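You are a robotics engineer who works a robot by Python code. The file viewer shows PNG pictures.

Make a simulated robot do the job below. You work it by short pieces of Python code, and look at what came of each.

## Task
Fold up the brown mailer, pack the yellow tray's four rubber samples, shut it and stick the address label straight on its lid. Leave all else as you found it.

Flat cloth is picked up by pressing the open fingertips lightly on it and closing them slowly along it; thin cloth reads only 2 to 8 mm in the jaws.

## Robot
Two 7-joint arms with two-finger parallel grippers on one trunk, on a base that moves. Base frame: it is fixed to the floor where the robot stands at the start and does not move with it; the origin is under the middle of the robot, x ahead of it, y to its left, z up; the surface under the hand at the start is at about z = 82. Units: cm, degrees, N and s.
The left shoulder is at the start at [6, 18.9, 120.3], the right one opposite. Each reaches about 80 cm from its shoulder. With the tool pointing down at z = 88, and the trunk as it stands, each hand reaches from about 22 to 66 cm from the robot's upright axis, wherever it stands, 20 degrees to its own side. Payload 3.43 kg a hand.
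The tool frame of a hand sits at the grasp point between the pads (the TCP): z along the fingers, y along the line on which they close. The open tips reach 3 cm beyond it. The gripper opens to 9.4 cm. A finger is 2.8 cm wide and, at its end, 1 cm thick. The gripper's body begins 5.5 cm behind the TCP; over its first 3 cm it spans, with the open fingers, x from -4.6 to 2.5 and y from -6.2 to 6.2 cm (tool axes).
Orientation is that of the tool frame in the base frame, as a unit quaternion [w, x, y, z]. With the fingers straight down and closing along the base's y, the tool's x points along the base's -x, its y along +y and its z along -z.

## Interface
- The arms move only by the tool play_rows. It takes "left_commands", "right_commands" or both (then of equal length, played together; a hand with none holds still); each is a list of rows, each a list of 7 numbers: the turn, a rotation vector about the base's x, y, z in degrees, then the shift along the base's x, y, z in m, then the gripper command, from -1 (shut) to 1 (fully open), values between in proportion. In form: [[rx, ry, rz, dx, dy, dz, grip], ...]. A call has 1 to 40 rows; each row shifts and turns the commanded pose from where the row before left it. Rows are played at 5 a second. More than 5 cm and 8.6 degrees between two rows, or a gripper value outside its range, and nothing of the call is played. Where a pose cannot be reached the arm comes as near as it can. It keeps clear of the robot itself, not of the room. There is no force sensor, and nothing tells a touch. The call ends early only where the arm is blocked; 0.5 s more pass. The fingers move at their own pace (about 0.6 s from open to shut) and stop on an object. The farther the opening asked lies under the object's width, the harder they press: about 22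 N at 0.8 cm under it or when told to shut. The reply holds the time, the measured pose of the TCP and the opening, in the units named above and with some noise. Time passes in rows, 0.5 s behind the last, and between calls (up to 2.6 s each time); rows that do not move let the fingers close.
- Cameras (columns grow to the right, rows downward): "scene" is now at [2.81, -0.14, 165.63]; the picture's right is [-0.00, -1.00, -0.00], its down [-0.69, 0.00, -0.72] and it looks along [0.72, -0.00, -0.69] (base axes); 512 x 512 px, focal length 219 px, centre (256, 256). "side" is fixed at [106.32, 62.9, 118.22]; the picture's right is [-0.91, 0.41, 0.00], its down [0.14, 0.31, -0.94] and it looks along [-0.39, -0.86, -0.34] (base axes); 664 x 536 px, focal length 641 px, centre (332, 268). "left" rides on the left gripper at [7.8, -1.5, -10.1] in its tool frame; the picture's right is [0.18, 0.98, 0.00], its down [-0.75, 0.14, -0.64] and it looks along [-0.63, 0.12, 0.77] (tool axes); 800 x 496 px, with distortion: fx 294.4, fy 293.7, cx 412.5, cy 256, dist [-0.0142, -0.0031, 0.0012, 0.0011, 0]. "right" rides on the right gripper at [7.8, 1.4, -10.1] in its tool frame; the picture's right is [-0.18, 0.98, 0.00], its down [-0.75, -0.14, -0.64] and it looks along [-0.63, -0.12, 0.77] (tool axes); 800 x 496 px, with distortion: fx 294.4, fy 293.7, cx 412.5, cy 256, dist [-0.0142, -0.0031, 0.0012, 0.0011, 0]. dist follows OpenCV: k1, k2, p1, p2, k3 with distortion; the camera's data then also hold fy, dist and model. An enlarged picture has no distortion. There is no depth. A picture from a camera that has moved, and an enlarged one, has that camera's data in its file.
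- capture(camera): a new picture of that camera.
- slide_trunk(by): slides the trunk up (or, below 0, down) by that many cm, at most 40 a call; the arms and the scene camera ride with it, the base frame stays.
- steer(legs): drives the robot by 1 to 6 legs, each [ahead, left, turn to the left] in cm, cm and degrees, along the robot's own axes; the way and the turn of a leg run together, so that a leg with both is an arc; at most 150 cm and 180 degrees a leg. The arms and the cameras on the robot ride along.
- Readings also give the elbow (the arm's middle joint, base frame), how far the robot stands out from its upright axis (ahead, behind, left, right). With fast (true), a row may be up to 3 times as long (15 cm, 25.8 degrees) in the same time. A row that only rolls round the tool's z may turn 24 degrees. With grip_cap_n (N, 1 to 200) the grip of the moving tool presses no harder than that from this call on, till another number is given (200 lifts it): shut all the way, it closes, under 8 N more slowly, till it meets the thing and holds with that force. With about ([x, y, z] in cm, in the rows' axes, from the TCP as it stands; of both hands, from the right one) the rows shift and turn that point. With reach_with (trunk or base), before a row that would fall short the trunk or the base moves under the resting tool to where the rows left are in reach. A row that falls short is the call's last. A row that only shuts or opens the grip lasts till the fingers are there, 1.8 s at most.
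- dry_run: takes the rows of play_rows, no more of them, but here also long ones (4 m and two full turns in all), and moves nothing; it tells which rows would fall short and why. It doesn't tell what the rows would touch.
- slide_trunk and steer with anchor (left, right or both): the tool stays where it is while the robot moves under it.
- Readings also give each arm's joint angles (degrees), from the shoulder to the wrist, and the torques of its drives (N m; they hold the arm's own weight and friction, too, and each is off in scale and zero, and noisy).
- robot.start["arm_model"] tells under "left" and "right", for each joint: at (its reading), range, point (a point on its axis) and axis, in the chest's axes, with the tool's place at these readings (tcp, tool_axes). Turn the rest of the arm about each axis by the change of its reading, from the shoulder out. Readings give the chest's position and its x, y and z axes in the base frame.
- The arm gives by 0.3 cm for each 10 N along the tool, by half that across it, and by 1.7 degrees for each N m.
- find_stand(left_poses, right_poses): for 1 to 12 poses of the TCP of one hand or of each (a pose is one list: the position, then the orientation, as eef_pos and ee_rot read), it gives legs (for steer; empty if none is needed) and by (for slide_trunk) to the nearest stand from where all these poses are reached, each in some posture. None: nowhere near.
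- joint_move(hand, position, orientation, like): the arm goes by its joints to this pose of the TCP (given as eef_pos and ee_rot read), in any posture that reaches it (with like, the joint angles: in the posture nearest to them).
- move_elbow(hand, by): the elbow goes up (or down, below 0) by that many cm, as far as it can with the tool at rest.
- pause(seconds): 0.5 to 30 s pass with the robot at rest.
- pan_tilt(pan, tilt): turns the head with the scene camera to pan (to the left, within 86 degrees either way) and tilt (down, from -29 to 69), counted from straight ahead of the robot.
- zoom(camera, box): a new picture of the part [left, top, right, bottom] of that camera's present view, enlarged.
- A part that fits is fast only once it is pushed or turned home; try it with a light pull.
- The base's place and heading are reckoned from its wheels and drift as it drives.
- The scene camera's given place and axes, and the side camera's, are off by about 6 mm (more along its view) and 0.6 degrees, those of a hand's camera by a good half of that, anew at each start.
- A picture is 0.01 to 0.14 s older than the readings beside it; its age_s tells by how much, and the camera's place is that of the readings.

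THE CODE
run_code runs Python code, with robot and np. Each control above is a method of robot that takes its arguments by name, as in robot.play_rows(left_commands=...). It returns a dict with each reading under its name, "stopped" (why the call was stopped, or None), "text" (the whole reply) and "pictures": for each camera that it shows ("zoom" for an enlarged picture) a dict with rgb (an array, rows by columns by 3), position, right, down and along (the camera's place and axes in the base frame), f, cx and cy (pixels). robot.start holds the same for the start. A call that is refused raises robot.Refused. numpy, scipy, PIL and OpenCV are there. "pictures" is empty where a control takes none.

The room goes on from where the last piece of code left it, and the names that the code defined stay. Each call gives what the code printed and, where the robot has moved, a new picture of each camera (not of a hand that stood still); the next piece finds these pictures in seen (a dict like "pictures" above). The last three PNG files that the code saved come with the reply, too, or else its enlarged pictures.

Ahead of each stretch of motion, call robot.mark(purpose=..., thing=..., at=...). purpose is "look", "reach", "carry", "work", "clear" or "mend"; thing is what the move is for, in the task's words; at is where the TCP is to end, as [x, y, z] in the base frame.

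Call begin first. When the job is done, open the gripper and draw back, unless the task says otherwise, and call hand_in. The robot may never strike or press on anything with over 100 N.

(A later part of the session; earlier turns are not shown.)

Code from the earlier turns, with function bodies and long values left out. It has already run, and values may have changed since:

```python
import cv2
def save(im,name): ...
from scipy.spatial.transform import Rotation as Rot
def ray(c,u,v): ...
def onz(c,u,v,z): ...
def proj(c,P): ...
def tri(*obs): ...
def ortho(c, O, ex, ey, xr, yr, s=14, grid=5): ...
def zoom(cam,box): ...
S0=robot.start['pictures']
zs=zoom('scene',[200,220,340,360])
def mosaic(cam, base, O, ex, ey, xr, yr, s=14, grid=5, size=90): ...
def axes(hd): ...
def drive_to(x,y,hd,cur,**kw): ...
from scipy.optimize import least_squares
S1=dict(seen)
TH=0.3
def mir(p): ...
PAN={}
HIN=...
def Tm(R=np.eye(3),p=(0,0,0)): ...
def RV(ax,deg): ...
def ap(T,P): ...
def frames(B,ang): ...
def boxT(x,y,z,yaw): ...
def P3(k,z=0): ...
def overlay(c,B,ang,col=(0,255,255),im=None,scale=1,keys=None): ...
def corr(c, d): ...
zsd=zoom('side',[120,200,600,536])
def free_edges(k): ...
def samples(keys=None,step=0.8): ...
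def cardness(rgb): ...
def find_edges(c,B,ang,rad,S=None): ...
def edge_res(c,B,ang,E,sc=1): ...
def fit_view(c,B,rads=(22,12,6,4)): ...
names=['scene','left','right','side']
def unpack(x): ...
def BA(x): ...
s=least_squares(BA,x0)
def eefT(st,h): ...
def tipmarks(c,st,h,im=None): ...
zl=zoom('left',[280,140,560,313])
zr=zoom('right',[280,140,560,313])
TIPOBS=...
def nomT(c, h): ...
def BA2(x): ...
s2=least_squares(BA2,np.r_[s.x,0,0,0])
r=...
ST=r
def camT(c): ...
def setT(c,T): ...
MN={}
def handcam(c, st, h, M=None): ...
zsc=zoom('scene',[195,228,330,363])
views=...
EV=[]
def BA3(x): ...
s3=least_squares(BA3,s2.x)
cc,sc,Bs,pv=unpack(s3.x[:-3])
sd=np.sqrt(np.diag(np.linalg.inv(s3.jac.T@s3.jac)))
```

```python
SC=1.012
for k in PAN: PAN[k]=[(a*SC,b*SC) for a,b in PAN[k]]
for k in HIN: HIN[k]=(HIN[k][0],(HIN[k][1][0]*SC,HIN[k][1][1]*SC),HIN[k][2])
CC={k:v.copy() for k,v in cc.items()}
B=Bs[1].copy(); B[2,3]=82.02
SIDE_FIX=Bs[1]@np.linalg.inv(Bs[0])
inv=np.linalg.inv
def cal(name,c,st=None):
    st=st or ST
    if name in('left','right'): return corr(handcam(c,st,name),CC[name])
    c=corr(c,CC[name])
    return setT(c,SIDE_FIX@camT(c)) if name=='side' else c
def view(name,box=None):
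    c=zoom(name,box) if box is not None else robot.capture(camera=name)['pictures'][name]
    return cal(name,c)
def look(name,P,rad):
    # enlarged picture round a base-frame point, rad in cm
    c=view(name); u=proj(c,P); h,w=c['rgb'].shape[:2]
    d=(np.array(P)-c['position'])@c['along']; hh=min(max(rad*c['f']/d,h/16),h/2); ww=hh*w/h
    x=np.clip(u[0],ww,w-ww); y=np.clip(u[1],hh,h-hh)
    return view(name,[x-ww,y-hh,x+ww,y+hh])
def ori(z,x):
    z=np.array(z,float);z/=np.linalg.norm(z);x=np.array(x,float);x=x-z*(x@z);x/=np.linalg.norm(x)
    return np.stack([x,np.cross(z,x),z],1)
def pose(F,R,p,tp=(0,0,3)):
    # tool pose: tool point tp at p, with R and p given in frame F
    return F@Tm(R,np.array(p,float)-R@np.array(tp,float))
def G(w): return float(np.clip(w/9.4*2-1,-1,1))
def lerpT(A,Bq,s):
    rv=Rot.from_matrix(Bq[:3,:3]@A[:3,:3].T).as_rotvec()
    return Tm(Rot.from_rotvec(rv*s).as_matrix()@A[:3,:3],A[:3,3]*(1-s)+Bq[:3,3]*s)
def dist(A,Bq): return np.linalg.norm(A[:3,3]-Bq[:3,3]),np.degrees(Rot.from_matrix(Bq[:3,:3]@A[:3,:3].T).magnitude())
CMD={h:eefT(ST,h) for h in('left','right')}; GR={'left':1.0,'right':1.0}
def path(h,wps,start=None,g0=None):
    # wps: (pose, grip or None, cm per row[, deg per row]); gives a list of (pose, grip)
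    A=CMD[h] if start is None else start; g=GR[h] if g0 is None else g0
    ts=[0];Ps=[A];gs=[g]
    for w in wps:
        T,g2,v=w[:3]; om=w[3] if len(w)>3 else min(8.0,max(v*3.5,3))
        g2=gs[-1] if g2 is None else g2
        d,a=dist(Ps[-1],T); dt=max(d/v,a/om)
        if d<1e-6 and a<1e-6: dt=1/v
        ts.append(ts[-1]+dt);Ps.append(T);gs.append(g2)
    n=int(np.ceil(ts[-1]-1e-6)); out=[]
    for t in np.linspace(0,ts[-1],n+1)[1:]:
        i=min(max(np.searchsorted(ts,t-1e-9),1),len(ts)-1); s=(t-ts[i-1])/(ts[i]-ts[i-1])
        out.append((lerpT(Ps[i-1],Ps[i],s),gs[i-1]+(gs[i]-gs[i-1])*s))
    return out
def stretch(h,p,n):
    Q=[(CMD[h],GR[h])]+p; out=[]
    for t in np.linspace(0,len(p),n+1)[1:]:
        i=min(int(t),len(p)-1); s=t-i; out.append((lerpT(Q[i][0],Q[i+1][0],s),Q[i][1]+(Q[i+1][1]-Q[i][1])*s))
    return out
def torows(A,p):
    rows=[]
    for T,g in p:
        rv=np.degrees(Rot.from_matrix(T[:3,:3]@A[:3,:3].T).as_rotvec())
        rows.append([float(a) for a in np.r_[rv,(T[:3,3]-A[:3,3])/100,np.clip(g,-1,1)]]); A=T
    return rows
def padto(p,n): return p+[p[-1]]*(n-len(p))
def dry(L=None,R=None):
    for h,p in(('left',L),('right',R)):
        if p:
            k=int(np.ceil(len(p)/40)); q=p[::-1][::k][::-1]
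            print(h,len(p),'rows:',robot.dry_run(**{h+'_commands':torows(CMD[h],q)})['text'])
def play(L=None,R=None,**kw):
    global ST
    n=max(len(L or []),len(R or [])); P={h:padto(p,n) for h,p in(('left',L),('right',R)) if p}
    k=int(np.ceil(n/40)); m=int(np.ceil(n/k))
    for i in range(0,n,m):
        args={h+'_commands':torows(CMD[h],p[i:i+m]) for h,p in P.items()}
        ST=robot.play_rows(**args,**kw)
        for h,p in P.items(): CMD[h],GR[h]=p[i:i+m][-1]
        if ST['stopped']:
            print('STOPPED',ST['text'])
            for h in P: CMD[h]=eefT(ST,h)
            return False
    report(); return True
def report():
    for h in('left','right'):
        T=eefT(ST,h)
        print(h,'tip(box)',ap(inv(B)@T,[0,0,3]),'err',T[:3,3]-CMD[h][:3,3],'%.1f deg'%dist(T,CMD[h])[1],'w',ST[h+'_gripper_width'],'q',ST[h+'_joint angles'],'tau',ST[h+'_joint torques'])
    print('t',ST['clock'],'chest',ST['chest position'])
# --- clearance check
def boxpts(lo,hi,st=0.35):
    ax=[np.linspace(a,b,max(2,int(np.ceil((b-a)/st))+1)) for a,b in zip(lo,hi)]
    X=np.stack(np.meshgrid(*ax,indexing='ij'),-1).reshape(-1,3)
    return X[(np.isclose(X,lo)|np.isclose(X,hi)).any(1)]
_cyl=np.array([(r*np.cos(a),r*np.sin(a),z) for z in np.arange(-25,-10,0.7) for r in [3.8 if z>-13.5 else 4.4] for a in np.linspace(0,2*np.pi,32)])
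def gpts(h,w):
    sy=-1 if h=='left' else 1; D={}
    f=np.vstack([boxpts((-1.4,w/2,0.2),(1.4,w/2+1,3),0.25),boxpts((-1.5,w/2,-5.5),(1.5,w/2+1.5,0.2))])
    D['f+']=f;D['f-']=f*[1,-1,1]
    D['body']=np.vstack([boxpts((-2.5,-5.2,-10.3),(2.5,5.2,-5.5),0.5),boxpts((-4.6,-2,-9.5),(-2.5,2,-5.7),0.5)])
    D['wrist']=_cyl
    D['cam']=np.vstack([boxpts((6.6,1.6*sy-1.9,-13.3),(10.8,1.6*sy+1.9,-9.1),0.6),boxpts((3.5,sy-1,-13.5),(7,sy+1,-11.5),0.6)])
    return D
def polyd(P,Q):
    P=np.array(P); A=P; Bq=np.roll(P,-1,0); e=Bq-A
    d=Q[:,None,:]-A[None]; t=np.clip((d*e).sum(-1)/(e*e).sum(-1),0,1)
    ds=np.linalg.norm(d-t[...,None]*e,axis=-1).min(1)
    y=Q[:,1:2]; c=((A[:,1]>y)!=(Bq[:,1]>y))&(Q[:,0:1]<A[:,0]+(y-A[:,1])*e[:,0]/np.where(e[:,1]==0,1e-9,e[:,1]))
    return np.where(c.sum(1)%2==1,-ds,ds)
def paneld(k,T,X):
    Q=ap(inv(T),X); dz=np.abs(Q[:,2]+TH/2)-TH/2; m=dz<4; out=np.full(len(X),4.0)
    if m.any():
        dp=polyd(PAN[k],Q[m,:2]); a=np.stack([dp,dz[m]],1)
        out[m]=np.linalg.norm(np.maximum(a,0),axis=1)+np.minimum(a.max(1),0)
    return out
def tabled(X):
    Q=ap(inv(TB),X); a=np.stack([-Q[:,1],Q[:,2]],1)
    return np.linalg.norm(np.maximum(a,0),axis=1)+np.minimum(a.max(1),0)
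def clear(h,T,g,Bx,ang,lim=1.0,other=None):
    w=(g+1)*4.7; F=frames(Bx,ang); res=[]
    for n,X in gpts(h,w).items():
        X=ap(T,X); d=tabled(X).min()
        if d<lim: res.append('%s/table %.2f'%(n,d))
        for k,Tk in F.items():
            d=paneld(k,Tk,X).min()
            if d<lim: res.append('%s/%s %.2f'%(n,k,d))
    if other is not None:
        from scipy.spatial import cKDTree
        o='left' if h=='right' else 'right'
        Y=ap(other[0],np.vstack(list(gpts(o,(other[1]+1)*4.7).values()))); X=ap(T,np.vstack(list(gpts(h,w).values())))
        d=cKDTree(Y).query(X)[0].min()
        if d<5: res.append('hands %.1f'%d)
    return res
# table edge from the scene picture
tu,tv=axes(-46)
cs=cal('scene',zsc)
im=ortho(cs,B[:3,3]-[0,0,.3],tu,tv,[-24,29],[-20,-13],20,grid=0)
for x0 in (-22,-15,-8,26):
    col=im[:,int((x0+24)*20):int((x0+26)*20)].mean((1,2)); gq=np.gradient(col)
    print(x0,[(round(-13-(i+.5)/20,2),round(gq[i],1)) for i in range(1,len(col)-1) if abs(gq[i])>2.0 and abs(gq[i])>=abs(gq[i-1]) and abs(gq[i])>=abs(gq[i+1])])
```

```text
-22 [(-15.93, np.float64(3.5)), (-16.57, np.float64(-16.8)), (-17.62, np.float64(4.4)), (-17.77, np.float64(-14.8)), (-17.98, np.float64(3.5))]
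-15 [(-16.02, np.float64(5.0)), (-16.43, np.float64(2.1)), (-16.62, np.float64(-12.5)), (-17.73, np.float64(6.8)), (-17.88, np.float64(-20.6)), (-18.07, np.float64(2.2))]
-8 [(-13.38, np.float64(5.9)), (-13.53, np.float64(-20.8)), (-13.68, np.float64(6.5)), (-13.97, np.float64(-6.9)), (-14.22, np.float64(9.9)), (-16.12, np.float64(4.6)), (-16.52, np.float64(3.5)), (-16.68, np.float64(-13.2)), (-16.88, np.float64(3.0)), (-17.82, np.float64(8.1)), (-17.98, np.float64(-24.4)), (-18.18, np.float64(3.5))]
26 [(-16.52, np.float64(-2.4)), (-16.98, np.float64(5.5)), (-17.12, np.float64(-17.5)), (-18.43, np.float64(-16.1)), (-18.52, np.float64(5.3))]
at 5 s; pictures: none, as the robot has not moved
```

```python
TB=boxT(*(B[:3,3]-16.8*tv-[0,0,.3]),-46.66-90)
print(TB[:3,3],ap(inv(TB),B[:3,3]),ap(inv(TB),[29.32,44.59,0]))
DOWN=ori((0,0,-1),(0,-1,0))
def tiltv(t,x=(1,0,0)): return ori((0,np.sin(np.radians(t)),-np.cos(np.radians(t))),x)
Rf=tiltv(45); print(Rf)
cp=(0,np.sign(Rf[2,1])*1.0,3)   # upper tip corner of the shut fingers
def fw(th,r=6.0,u=11.8): 
    t=np.radians(th); return (u,-8.16-r*np.cos(t)-0.15*np.sin(t),-0.15+r*np.sin(t)-0.15*np.cos(t))
Lp=path('left',[(pose(B,DOWN,(-2,0,6)),-1,3.0),(pose(B,DOWN,(-2,0,1.2)),-1,1.6)])
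Rw=[(pose(B,Rf,(16,-26,9),cp),-1,3.8,7),(pose(B,Rf,(12.2,-19.5,2.0),cp),-1,2.2)]
Rp_=path('right',Rw)
hook=[(pose(B,Rf,(12.2,-15.5,-1.9),cp),-1,1.3),(pose(B,Rf,(12.2,-15.3,-0.2),cp),-1,0.7),(pose(B,Rf,(12.1,-14.4,1.3),cp),-1,0.7)]+[(pose(B,Rf,fw(t),cp),-1,0.8) for t in range(30,111,10)]
for (T,g,_),th in zip(hook,[0,6,18]+list(range(30,111,10))):
    print(th,clear('right',T,g,B,{'front':th},other=(Lp[-1][0],-1)))
dry(L=Lp,R=path('right',Rw+hook))
```

```text
[57.64 11.28 81.72] [-0.19 16.8   0.3 ] [ -2.27 -43.66 -81.72]
[[ 1.    0.    0.  ]
 [ 0.   -0.71  0.71]
 [ 0.   -0.71 -0.71]]
0 ['f-/front 0.79', 'f-/efR 0.92']
6 ['f-/front 0.06', 'f-/efR 0.19']
18 ['f+/front 0.70', 'f+/efR 0.79', 'f-/front -0.13', 'f-/efR -0.13']
30 ['f+/front 0.54', 'f+/efR 0.58', 'f-/front -0.12', 'f-/efR -0.12']
40 ['f+/front 0.84', 'f+/efR 0.86', 'f-/front -0.14', 'f-/efR -0.12']
50 ['f+/front 1.00', 'f+/efR 1.00', 'f-/front 0.00', 'f-/efR 0.00']
60 ['f+/front 0.97', 'f+/efR 0.97', 'f-/front 0.00', 'f-/efR 0.00']
70 ['f+/front 0.91', 'f+/efR 0.91', 'f-/front 0.00', 'f-/efR 0.00']
80 ['f+/front 0.82', 'f+/efR 0.82', 'f-/front 0.00', 'f-/efR 0.00']
90 ['f+/front 0.71', 'f+/efR 0.71', 'f-/front 0.00', 'f-/efR 0.00']
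100 ['f+/front 0.58', 'f+/efR 0.58', 'f-/front 0.00', 'f-/efR 0.00']
110 ['f+/front 0.43', 'f+/efR 0.43', 'f-/front 0.00', 'f-/efR 0.00']
left 13 rows: left hand would fall short: row 9, 10 (row 9: joint 6 at its end (1 is at the shoulder); short by 1.0 cm and 1.0 degrees; no clear posture reaches the last pose from here; it does with the base 10.0 cm ahead and 0.0 to the left; it does with the tool turned by [-14.0, -5.0, 0.0] degrees about the base axes; with reach_with the robot looks for a place from which the rows are in reach)
right 38 rows: right hand would fall short: row 5, 6, 7, 8, 9, 10, 11 (row 5: the arm would meet the robot's body; short by 1.9 cm and 4.0 degrees; another posture of the arm reaches the last pose; with reach_with the robot looks for a place from which the rows are in reach)
at 5 s; pictures: scene, side
```

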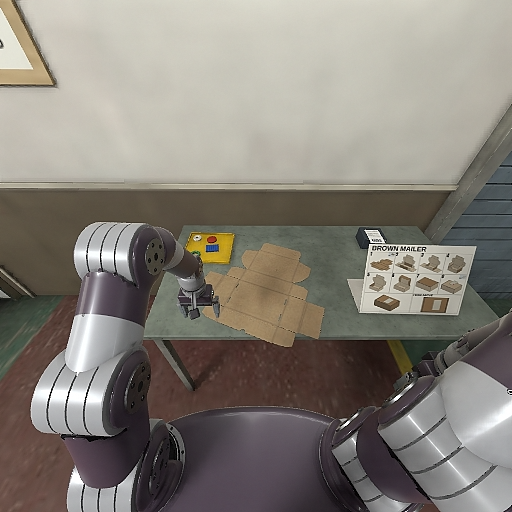

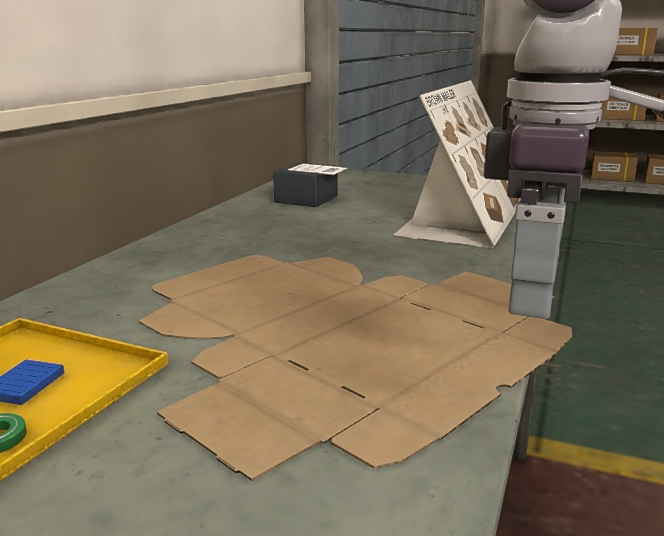

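```python
print(ap(inv(B)@CMD['right'],[0,0,3]),ap(inv(B)@CMD['left'],[0,0,3]))
for t,v in((0,-2.5),(6,-1.5),(10,-1)):
    Rl=tiltv(t,(0,-1,0))
    dry(L=path('left',[(pose(B,Rl,(-2,v,6)),-1,3.0),(pose(B,Rl,(-2,v,-0.4)),-1,1.6)]))
for via in((34,-18,15),(28,-19,12)):
  for tl in (15,30):
    Rw=[(pose(B,ori((0,np.sin(np.radians(tl)),-np.cos(np.radians(tl))),(1,-0.6,0)),via),-1,3.8,8),(pose(B,Rf,(13,-20.5,3.5),cp),-1,3.0,7),(pose(B,Rf,(12.2,-19,1.5),cp),-1,1.5)]
    dry(R=path('right',Rw+hook))
```

```text
[ 52.12 -23.02  20.63] [-11.19 -23.11  17.23]
left 13 rows: every row is in reach
left 13 rows: every row is in reach
left 13 rows: every row is in reach
right 37 rows: every row is in reach
right 38 rows: right hand would fall short: row 4, 5, 6, 7, 8, 9, 10, 11, 12, 13, 14, 15, 33, 34, 35, 36, 37 (row 4: joint 2 at its end (1 is at the shoulder); short by 1.8 cm and 5.0 degrees; another posture of the arm reaches the last pose; with reach_with the robot looks for a place from which the rows are in reach)
right 37 rows: every row is in reach
right 36 rows: every row is in reach
at 5 s; pictures: scene, side
```

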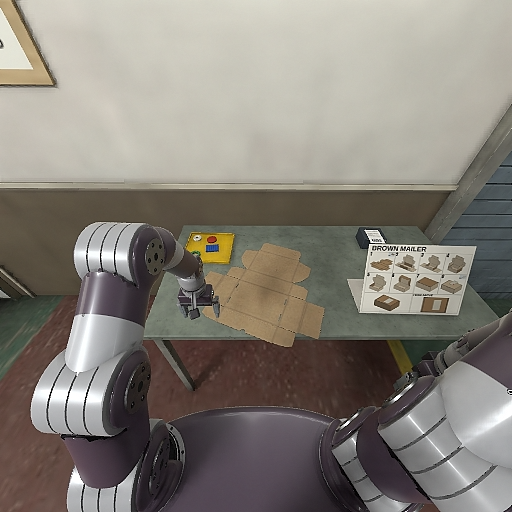

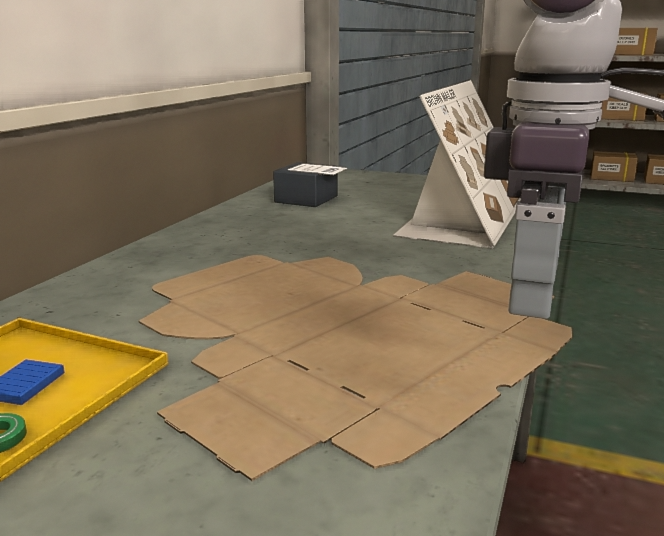

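```python
Rl=tiltv(5,(0,-1,0))
Lp=path('left',[(pose(B,Rl,(-2,-2,6)),-1,2.4),(pose(B,Rl,(-2,-2,0.9)),-1,1.3)])
Rw=[(pose(B,ori((0,np.sin(np.radians(15)),-np.cos(np.radians(15))),(1,-0.6,0)),(30,-18.5,13)),-1,3.8,8),(pose(B,Rf,(13,-20.5,3.5),cp),-1,3.0,7),(pose(B,Rf,(12.2,-19,1.5),cp),-1,1.5)]
Rp_=path('right',Rw); dry(R=Rp_)
robot.mark(purpose='reach',thing='brown mailer front wall',at=Rp_[-1][0][:3,3].tolist())
play(L=Lp,R=Rp_)
```

```text
right 15 rows: every row is in reach
left tip(box) [-1.99 -2.19  0.87] err [-0.06  0.17 -0.03] 0.4 deg w 0.02 q [-19.1, 78.3, 5.0, 47.9, 0.8, 43.7, -4.5] tau [0.82, -16.77, -11.7, -4.64, 0.32, 0.12, -0.1]
right tip(box) [ 12.24 -19.77   1.05] err [-0.06  0.04  0.26] 0.2 deg w 0.04 q [-50.0, 35.7, 63.3, 86.8, 67.6, -47.0, -82.0] tau [0.08, -10.75, -6.1, -0.77, -0.03, -0.93, 0.07]
t 10.5 chest [29.26, 44.49, 120.03]
at 10 s; pictures: scene, right, left, side
```

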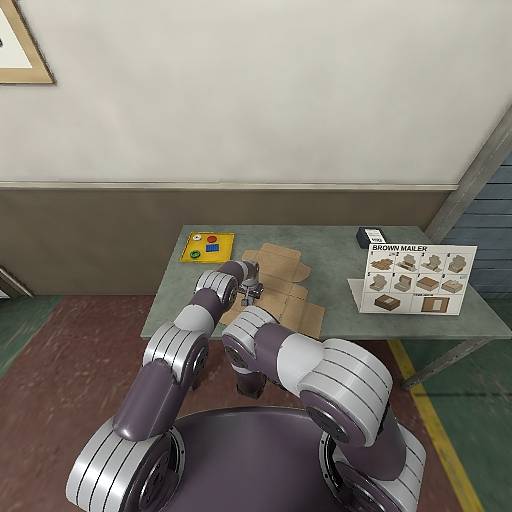

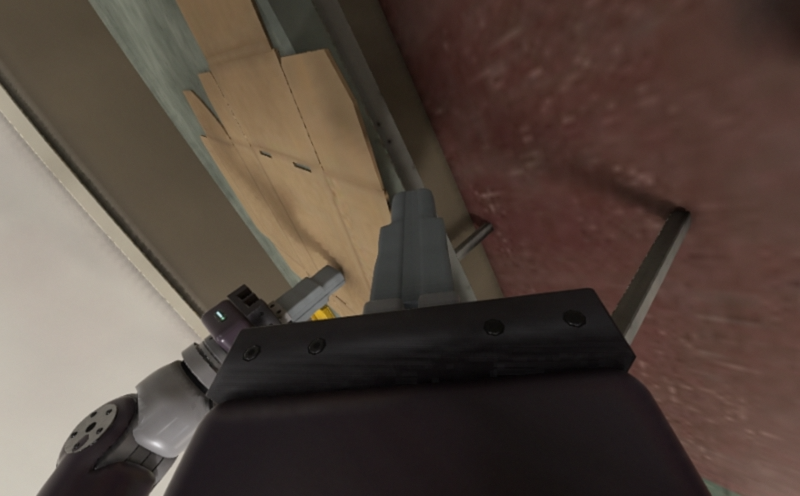

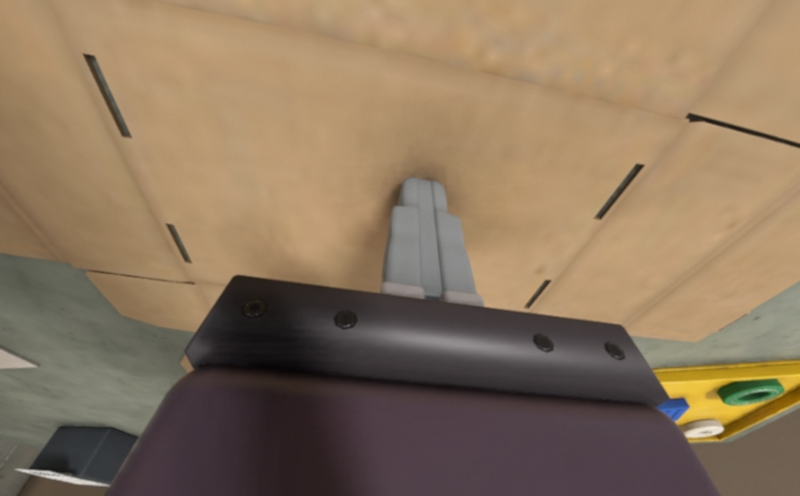

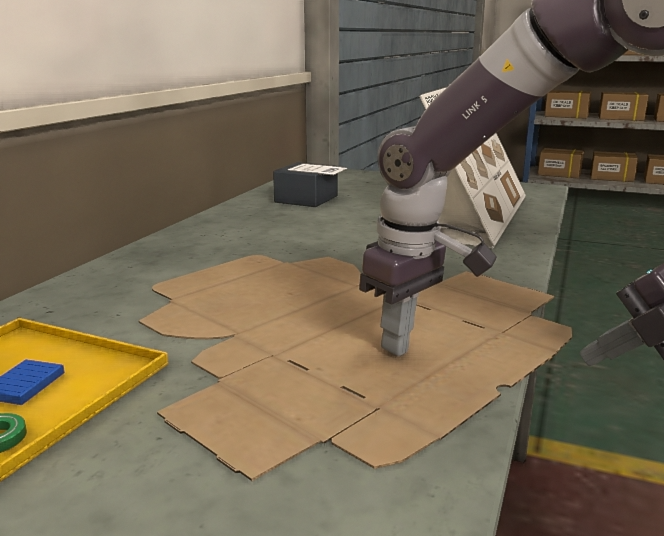

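```python
def drawtool(c,T,w,im,col=(255,0,0),scale=1):
    for sy in(-1,1):
        lo=np.array([-1.4,sy*w/2,0.2]);hi=np.array([1.4,sy*(w/2+1),3])
        V=np.array([[ (lo,hi)[i][0],(lo,hi)[j][1],(lo,hi)[k][2]] for i in(0,1) for j in(0,1) for k in(0,1)])
        uv=proj(c,ap(T,V))*scale
        for a in range(8):
            for b in(1,2,4):
                if a<a^b and uv[a,0]>-2000 and uv[a^b,0]>-2000: cv2.line(im,tuple(((uv[a]-.5)*16).astype(int)),tuple(((uv[a^b]-.5)*16).astype(int)),col,1,cv2.LINE_AA,4)
    return im
def show(c,name,ang=None,Bx=None,tools=True,scale=1,keys=None):
    im=overlay(c,B if Bx is None else Bx,ANG if ang is None else ang,scale=scale,keys=keys)
    if tools:
        for h in('left','right'): drawtool(c,eefT(ST,h),ST[h+'_gripper_width'],im,scale=scale)
    if name: save(im,name)
    return im
ANG={}
cl=view('left');show(cl,'a.png'); show(view('right',[150,0,550,330]),'b.png'); show(view('side',[330,240,664,480]),'c.png')
```

```text
at 10 s; pictures: a.png, b.png, c.png
```

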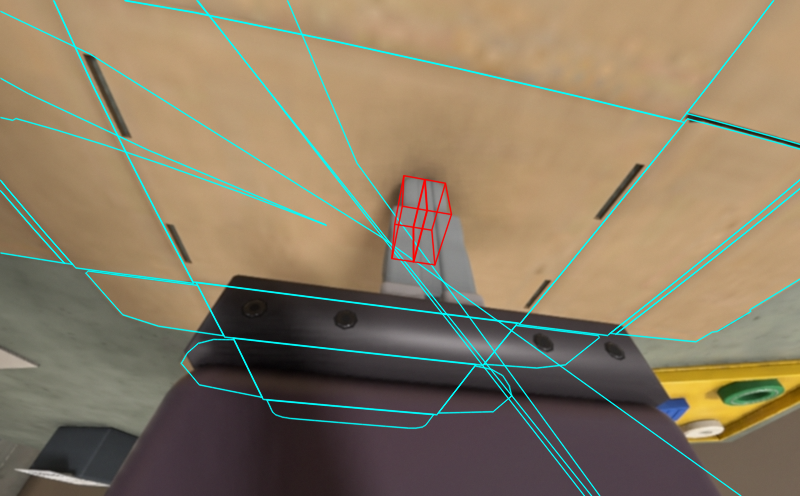

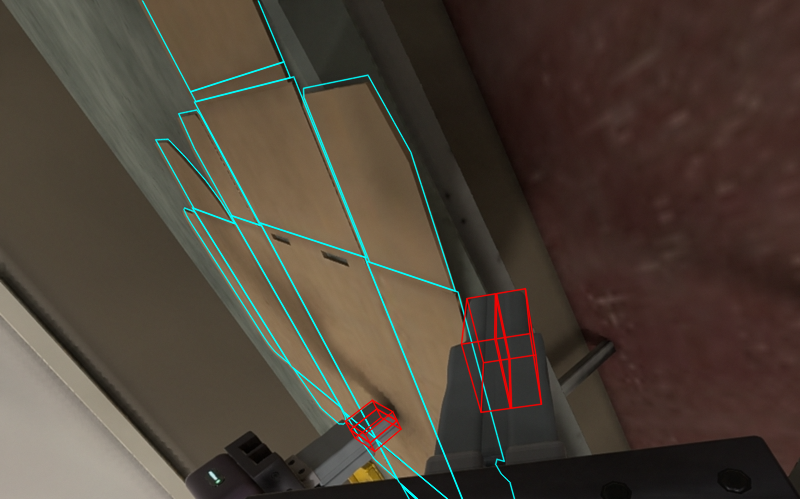

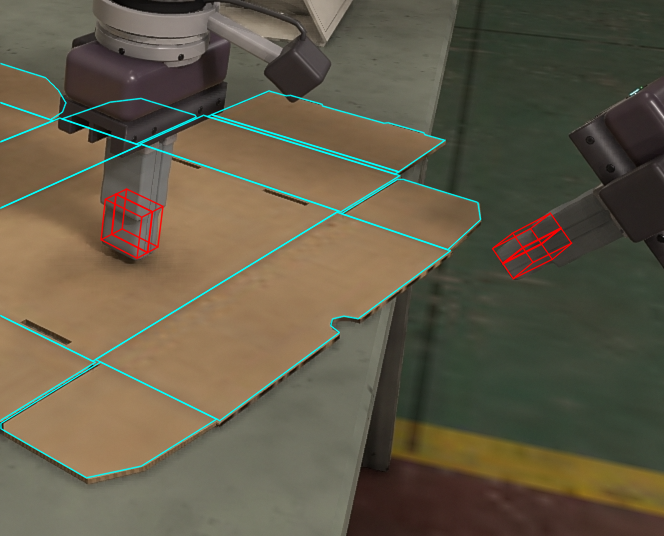

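```python
_proj0=proj
def proj(c,P):
    uv=_proj0(c,P)
    if c.get('dist') is not None:
        q=np.asarray(P,float)-c['position']; zc=q@c['along']
        r2=((q@c['right'])**2+(q@c['down'])**2)/np.maximum(zc,1e-3)**2
        uv[...,0]=np.where(r2>4.5,-1e4,uv[...,0])
    return uv
AM=robot.start['arm_model']
def fk(h,q):
    m=AM[h]; T=np.eye(4); ax=[];pt=[]
    for a,p,q0,qi in zip(m['axis'],m['point'],m['at'],q):
        a=np.array(a);p=np.array(p); ax.append(T[:3,:3]@a); pt.append(ap(T,p))
        R=RV(a,qi-q0); T=T@Tm(R,p-R@p)
    return T@Tm(np.array(m['tool_axes']).T,m['tcp']),np.array(ax),np.array(pt)
def chestT(st): return Tm(np.array(st['chest axes']).T,st['chest position'])
def force(h,st0,st1=None):
    # force the tool exerts (box axes), from the change of the torques
    st1=st1 or ST; T,ax,pt=fk(h,st1[h+'_joint angles'])
    J=np.cross(ax,(ap(T,[0,0,3])-pt)/100); dt=np.array(st1[h+'_joint torques'])-st0[h+'_joint torques']
    w=np.array([1,1,1,1,2,3,2.]); f=np.linalg.lstsq(J*w[:,None],dt*w,rcond=None)[0]
    return B[:3,:3].T@chestT(st1)[:3,:3]@f
free=ST
Lp=path('left',[(pose(B,Rl,(-2,-2,-0.3)),-1,0.4)])
Rp_=path('right',hook[:1])
robot.mark(purpose='reach',thing='brown mailer front wall',at=Rp_[-1][0][:3,3].tolist())
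play(L=Lp,R=Rp_); print(force('left',free),force('right',free))
```

```text
left tip(box) [-2.06 -2.2   0.43] err [-0.    0.21  0.73] 0.3 deg w 0.02 q [-19.1, 80.6, 4.0, 45.8, 0.8, 44.9, -4.5] tau [0.34, -10.19, -7.03, -2.03, 0.49, -0.91, -0.05]
right tip(box) [ 12.22 -16.27  -2.42] err [-0.05  0.05  0.19] 0.2 deg w 0.04 q [-42.5, 44.6, 62.2, 78.2, 61.0, -47.1, -83.5] tau [0.14, -11.07, -5.89, -1.17, 0.07, -0.91, 0.08]
t 12.2 chest [29.22, 44.66, 119.92]
[  0.59   5.4  -15.99] [-0.1   0.19 -0.08]
at 12 s; pictures: scene, right, left, side
```

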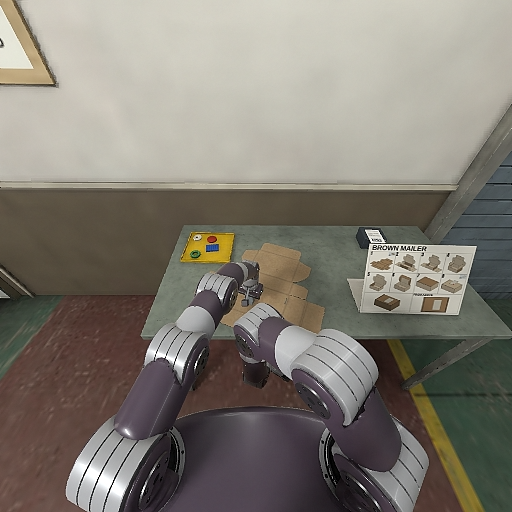

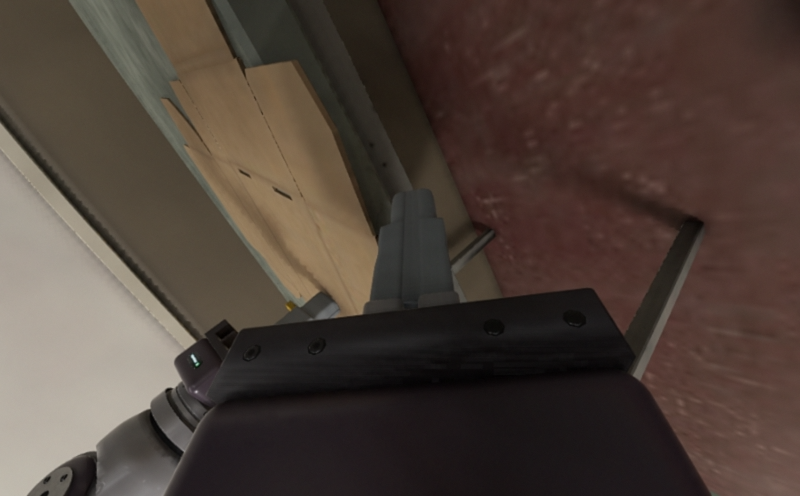

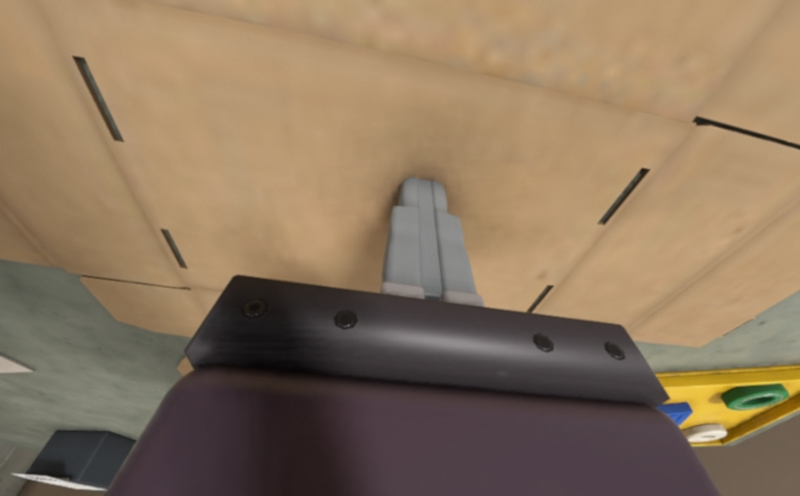

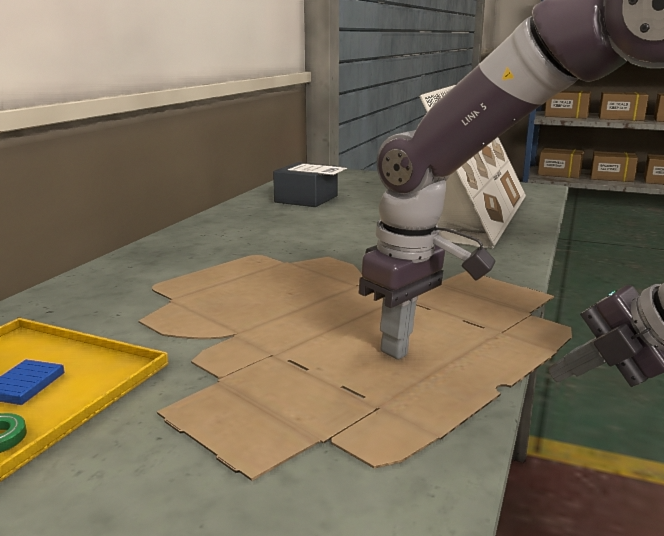

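```python
B[2,3]=82.28; TB[2,3]=81.98
pin0=ST
w=[(pose(B,Rf,(12.2,-15.3,-0.2),cp),-1,0.8),(pose(B,Rf,(12.1,-14.4,1.3),cp),-1,0.8)]+[(pose(B,Rf,fw(t),cp),-1,0.9) for t in range(30,111,10)]
Rp_=path('right',w)
robot.mark(purpose='work',thing='brown mailer front wall',at=Rp_[-1][0][:3,3].tolist())
play(R=Rp_); print(force('left',free))
show(view('side',[280,200,664,510]),'a.png',{'front':110})
```

```text
left tip(box) [-2.16 -1.81  0.25] err [ 0.22 -0.09  0.81] 0.8 deg w 0.02 q [-19.1, 80.4, 4.1, 45.9, 0.6, 44.0, -4.4] tau [-0.33, -8.17, -4.4, 0.73, 0.64, 1.29, -0.04]
right tip(box) [11.75 -7.01  5.07] err [0.02 0.06 0.25] 0.3 deg w 0.04 q [-27.5, 33.8, 53.5, 85.5, 56.4, -40.5, -98.1] tau [1.07, -11.36, -7.51, -2.65, 0.04, -1.16, 0.1]
t 15.8 chest [29.4, 44.56, 120.03]
[  2.29  -3.88 -13.14]
at 16 s; pictures: scene, right, left, side, a.png
```

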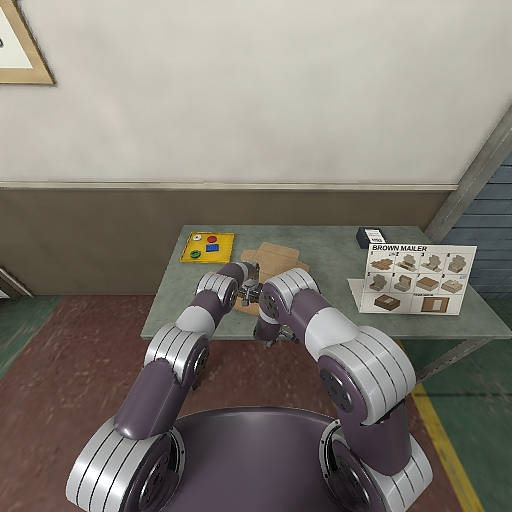

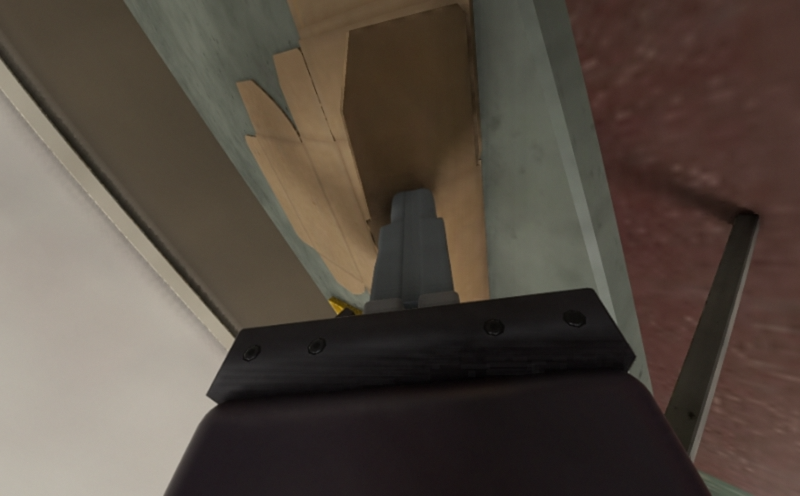

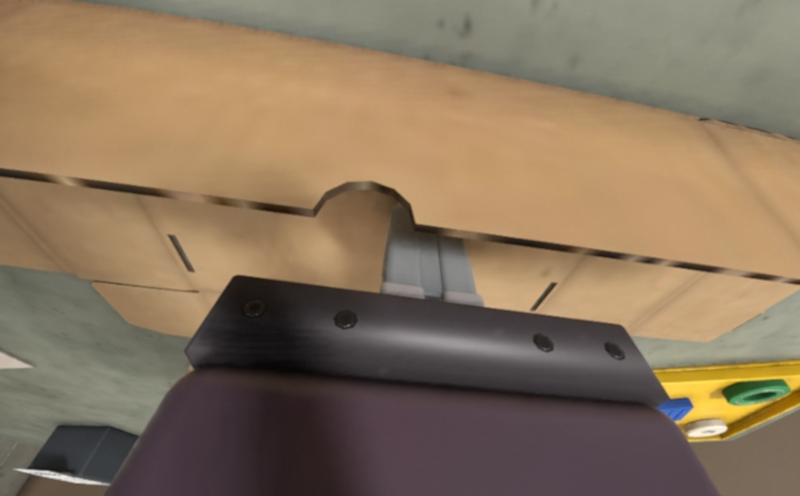

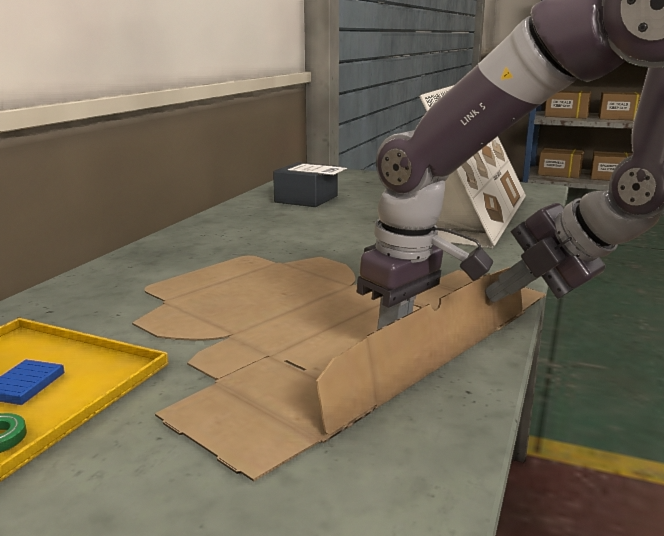

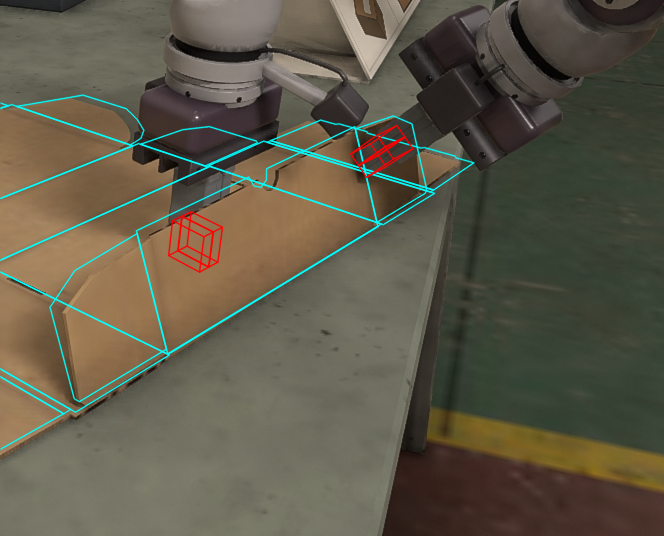

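```python
def fit(cams,keys=(),pts=(),dof='xyr',rads=(16,8,4),Bx=None,ang=None,ekeys=None,quiet=False):
    # cams: calibrated pictures for edge fitting; pts: (camera, panel, point in blank coords, (u,v))
    Bx=B if Bx is None else Bx; ang=dict(ANG if ang is None else ang); S=samples(ekeys)
    idx=['xyzabr'.index(d) for d in dof]
    def mk(x):
        d=np.zeros(6); d[idx]=x[:len(idx)]; a=dict(ang)
        for k,v in zip(keys,x[len(idx):]):
            for kk in k.split('+'): a[kk]=ang.get(kk,0)+v
        return Bx@Tm(Rot.from_rotvec(np.radians(d[3:])).as_matrix(),d[:3]),a
    x=np.zeros(len(idx)+len(keys))
    def res(x):
        Bq,a=mk(x); out=[x*0.02]; F=frames(Bq,a)
        for c,E in zip(cams,Es):
            if E: out.append(edge_res(c,Bq,a,E))
        for c,k,p,uv in pts: out.append((proj(c,ap(F[k],np.array(p,float)*[SC,SC,1]))-uv)*2)
        return np.concatenate(out)
    if pts:
        Es=[[] for c in cams]; x=least_squares(res,x).x
    for rad in (rads if cams else ()):
        Es=[find_edges(c,*mk(x),rad,S) for c in cams]
        x=least_squares(res,x,loss='cauchy' if rad<10 else 'soft_l1',f_scale=2.0).x
    Bq,a=mk(x)
    if not quiet:
        print('fit',dof,x[:len(idx)],{k:round(float(a[k.split('+')[0]]),1) for k in keys},[(len(E),round(float(np.median(np.abs(edge_res(c,Bq,a,E)))),2)) for c,E in zip(cams,Es) if E], 'pts',(res(x)[-2*len(pts):]/2).round(1) if pts else '')
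    return Bq,a
ANG={'front':105}
cd=view('side',[120,200,600,536]); cr=view('right',[150,0,550,330]); cs=view('scene',[195,228,330,363]); cl=view('left')
flat=[k for k in PAN if k not in('front','efR','efL')]
B,_=fit([cd,cs,cr,cl],ekeys=flat)
show(cd,'a.png');show(cr,'b.png');show(cl,'c.png')
```

```text
fit xyr [-0.31  0.18  1.34] {} [(86, 1.06), (76, 0.79), (89, 0.76), (31, 0.69)] pts
at 16 s; pictures: a.png, b.png, c.png
```

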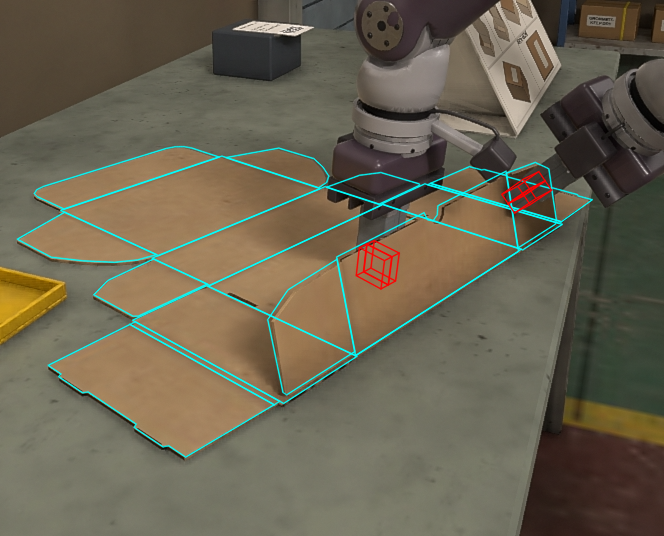

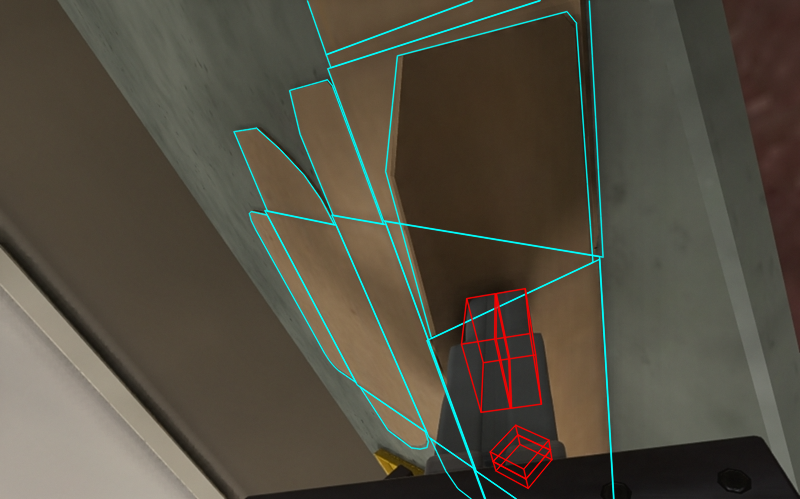

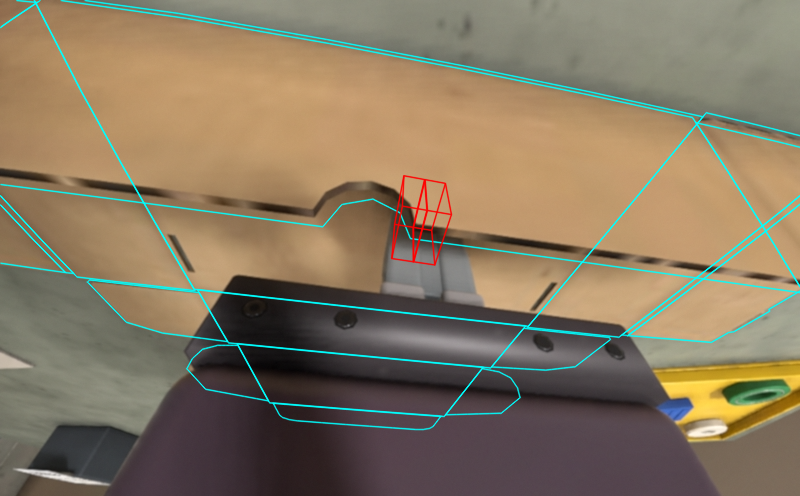

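```python
loaded=ST
Rp_=path('right',[(pose(B,Rf,fw(t),cp),-1,1.0) for t in (90,75,62)])
robot.mark(purpose='clear',thing='brown mailer front wall',at=Rp_[-1][0][:3,3].tolist())
play(R=Rp_); print(force('left',free),force('right',ST,loaded))
cd=view('side',[280,220,580,462]); cr=view('right',[150,0,650,310]); cl=view('left')
show(cd,'a.png',{'front':80});show(cr,'b.png',{'front':80})
```

```text
left tip(box) [-1.89 -1.94  0.25] err [ 0.22 -0.1   0.81] 0.8 deg w 0.02 q [-19.2, 80.3, 4.2, 46.0, 0.6, 44.0, -4.4] tau [-0.45, -8.83, -4.16, 0.79, 0.73, 1.11, 0.0]
right tip(box) [ 11.77 -11.76   4.47] err [ 0.04 -0.03  0.09] 0.4 deg w 0.04 q [-33.9, 31.9, 57.1, 88.8, 57.3, -44.1, -92.4] tau [0.42, -12.13, -7.33, -2.04, -0.1, -1.11, 0.12]
t 17.2 chest [29.42, 44.53, 120.03]
[  2.47  -3.44 -13.08] [-0.15  3.69 -3.39]
at 17 s; pictures: scene, right, side, a.png, b.png
```

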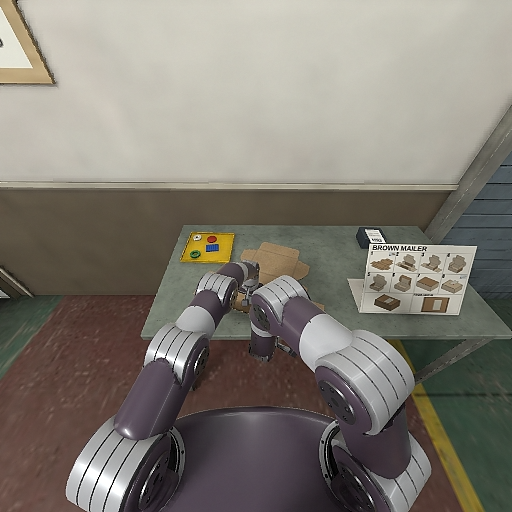

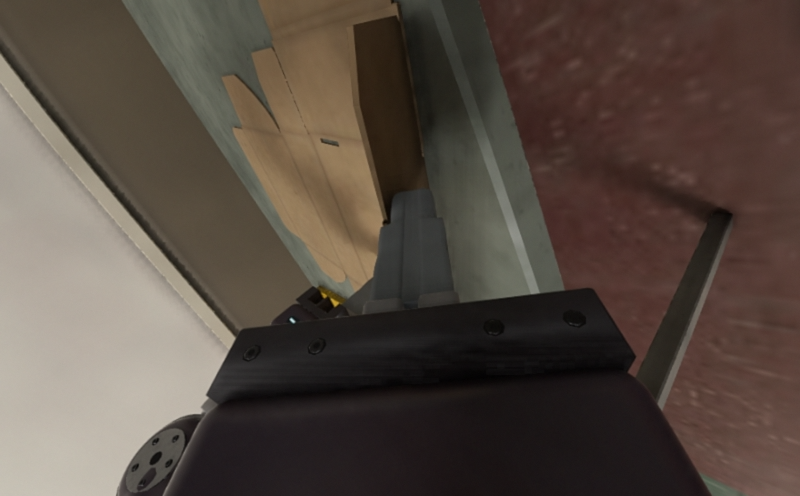

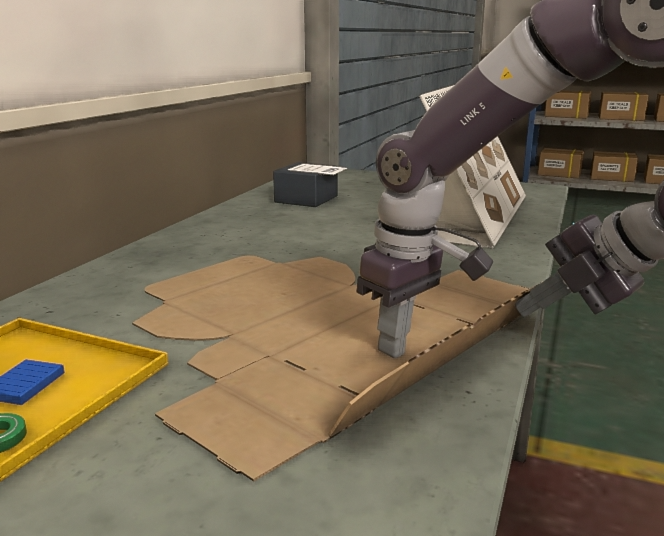

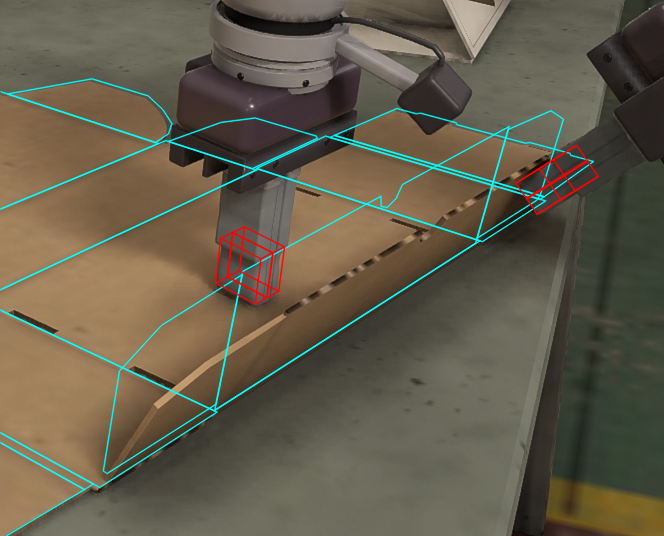

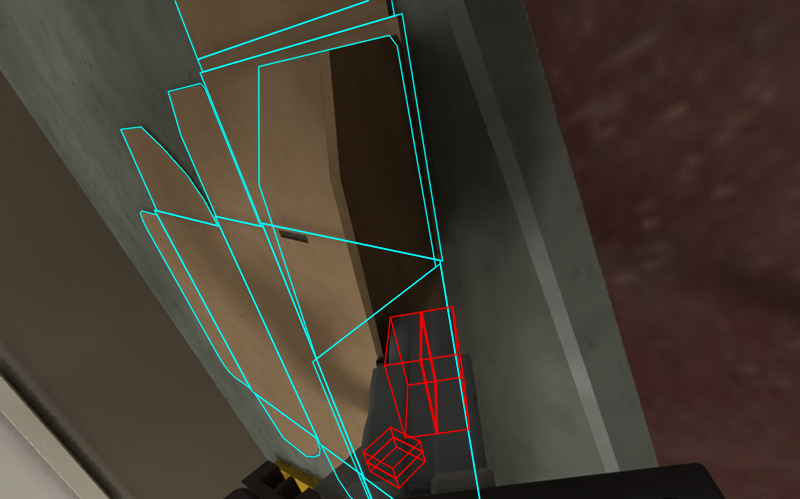

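```python
ANG={'front':60}
_,a=fit([],['front'],[(cd,'efL',(-19.85,-14,0),(155,405)),(cd,'front',(-12.13,-15.8,0),(284,315))],dof='')
_,a=fit([],['front'],[(cr,'efR',(17.5,-15.25,0),(330,180)),(cr,'efR',(19.85,-14,0),(322,52))],dof='')
save(view('right',[340,150,470,231])['rgb'],'a.png'); save(view('side',[470,260,570,341])['rgb'],'b.png')
print(clear('right',eefT(ST,'right'),-1,B,a))
```

```text
fit  [] {'front': 59.4} [] pts [ 1.5 -1.4  6.4 -6.2]
fit  [] {'front': 60.6} [] pts [ 0.4 -2.  -1.1 -1.1]
['f+/front 0.71', 'f+/efR 0.72', 'f-/front -0.12', 'f-/efR -0.13']
at 17 s; pictures: a.png, b.png
```

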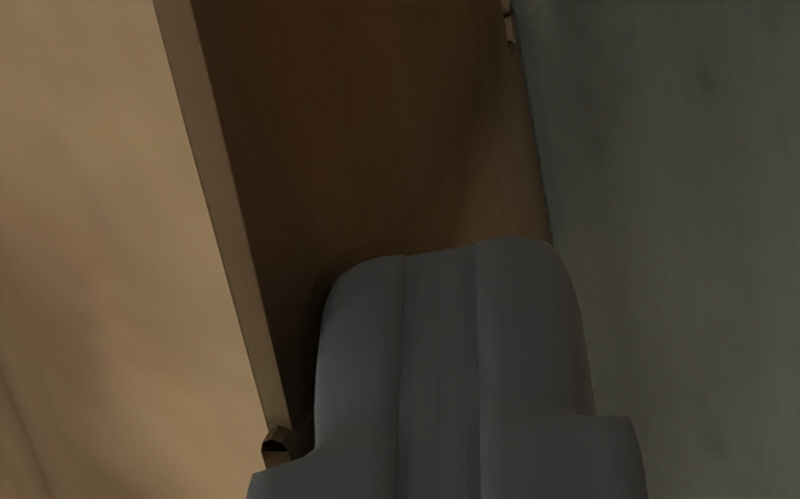

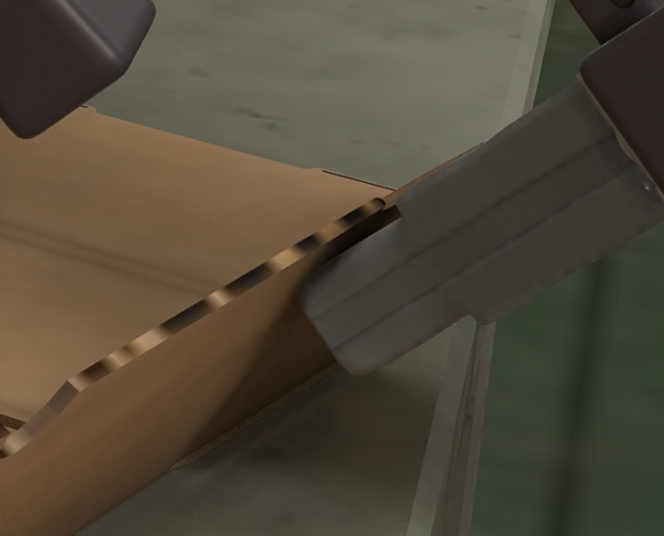

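```python
Rp_=path('right',[(pose(B,Rf,fw(48),cp),-1,1.0),(pose(B,Rf,(11.8,-14.4,2.2),cp),-1,1.0)])
robot.mark(purpose='clear',thing='brown mailer front wall',at=Rp_[-1][0][:3,3].tolist())
play(R=Rp_); print(force('left',free))
cd=view('side',[280,220,580,462]); cr=view('right',[150,0,650,310])
show(cd,'a.png',{'front':45});show(cr,'b.png',{'front':45})
```

```text
left tip(box) [-1.9  -1.94  0.25] err [ 0.22 -0.09  0.81] 0.8 deg w 0.02 q [-19.1, 80.3, 4.2, 46.0, 0.6, 44.0, -4.4] tau [-0.11, -7.6, -4.41, 0.27, 0.74, 1.16, 0.01]
right tip(box) [ 11.66 -15.16   1.64] err [0.1  0.12 0.13] 0.5 deg w 0.04 q [-39.8, 36.5, 59.6, 86.5, 59.2, -46.7, -86.7] tau [0.13, -11.52, -6.36, -1.37, -0.06, -0.87, 0.1]
t 18.5 chest [29.42, 44.53, 120.03]
[  2.04  -3.07 -14.29]
at 19 s; pictures: scene, right, side, a.png, b.png
```

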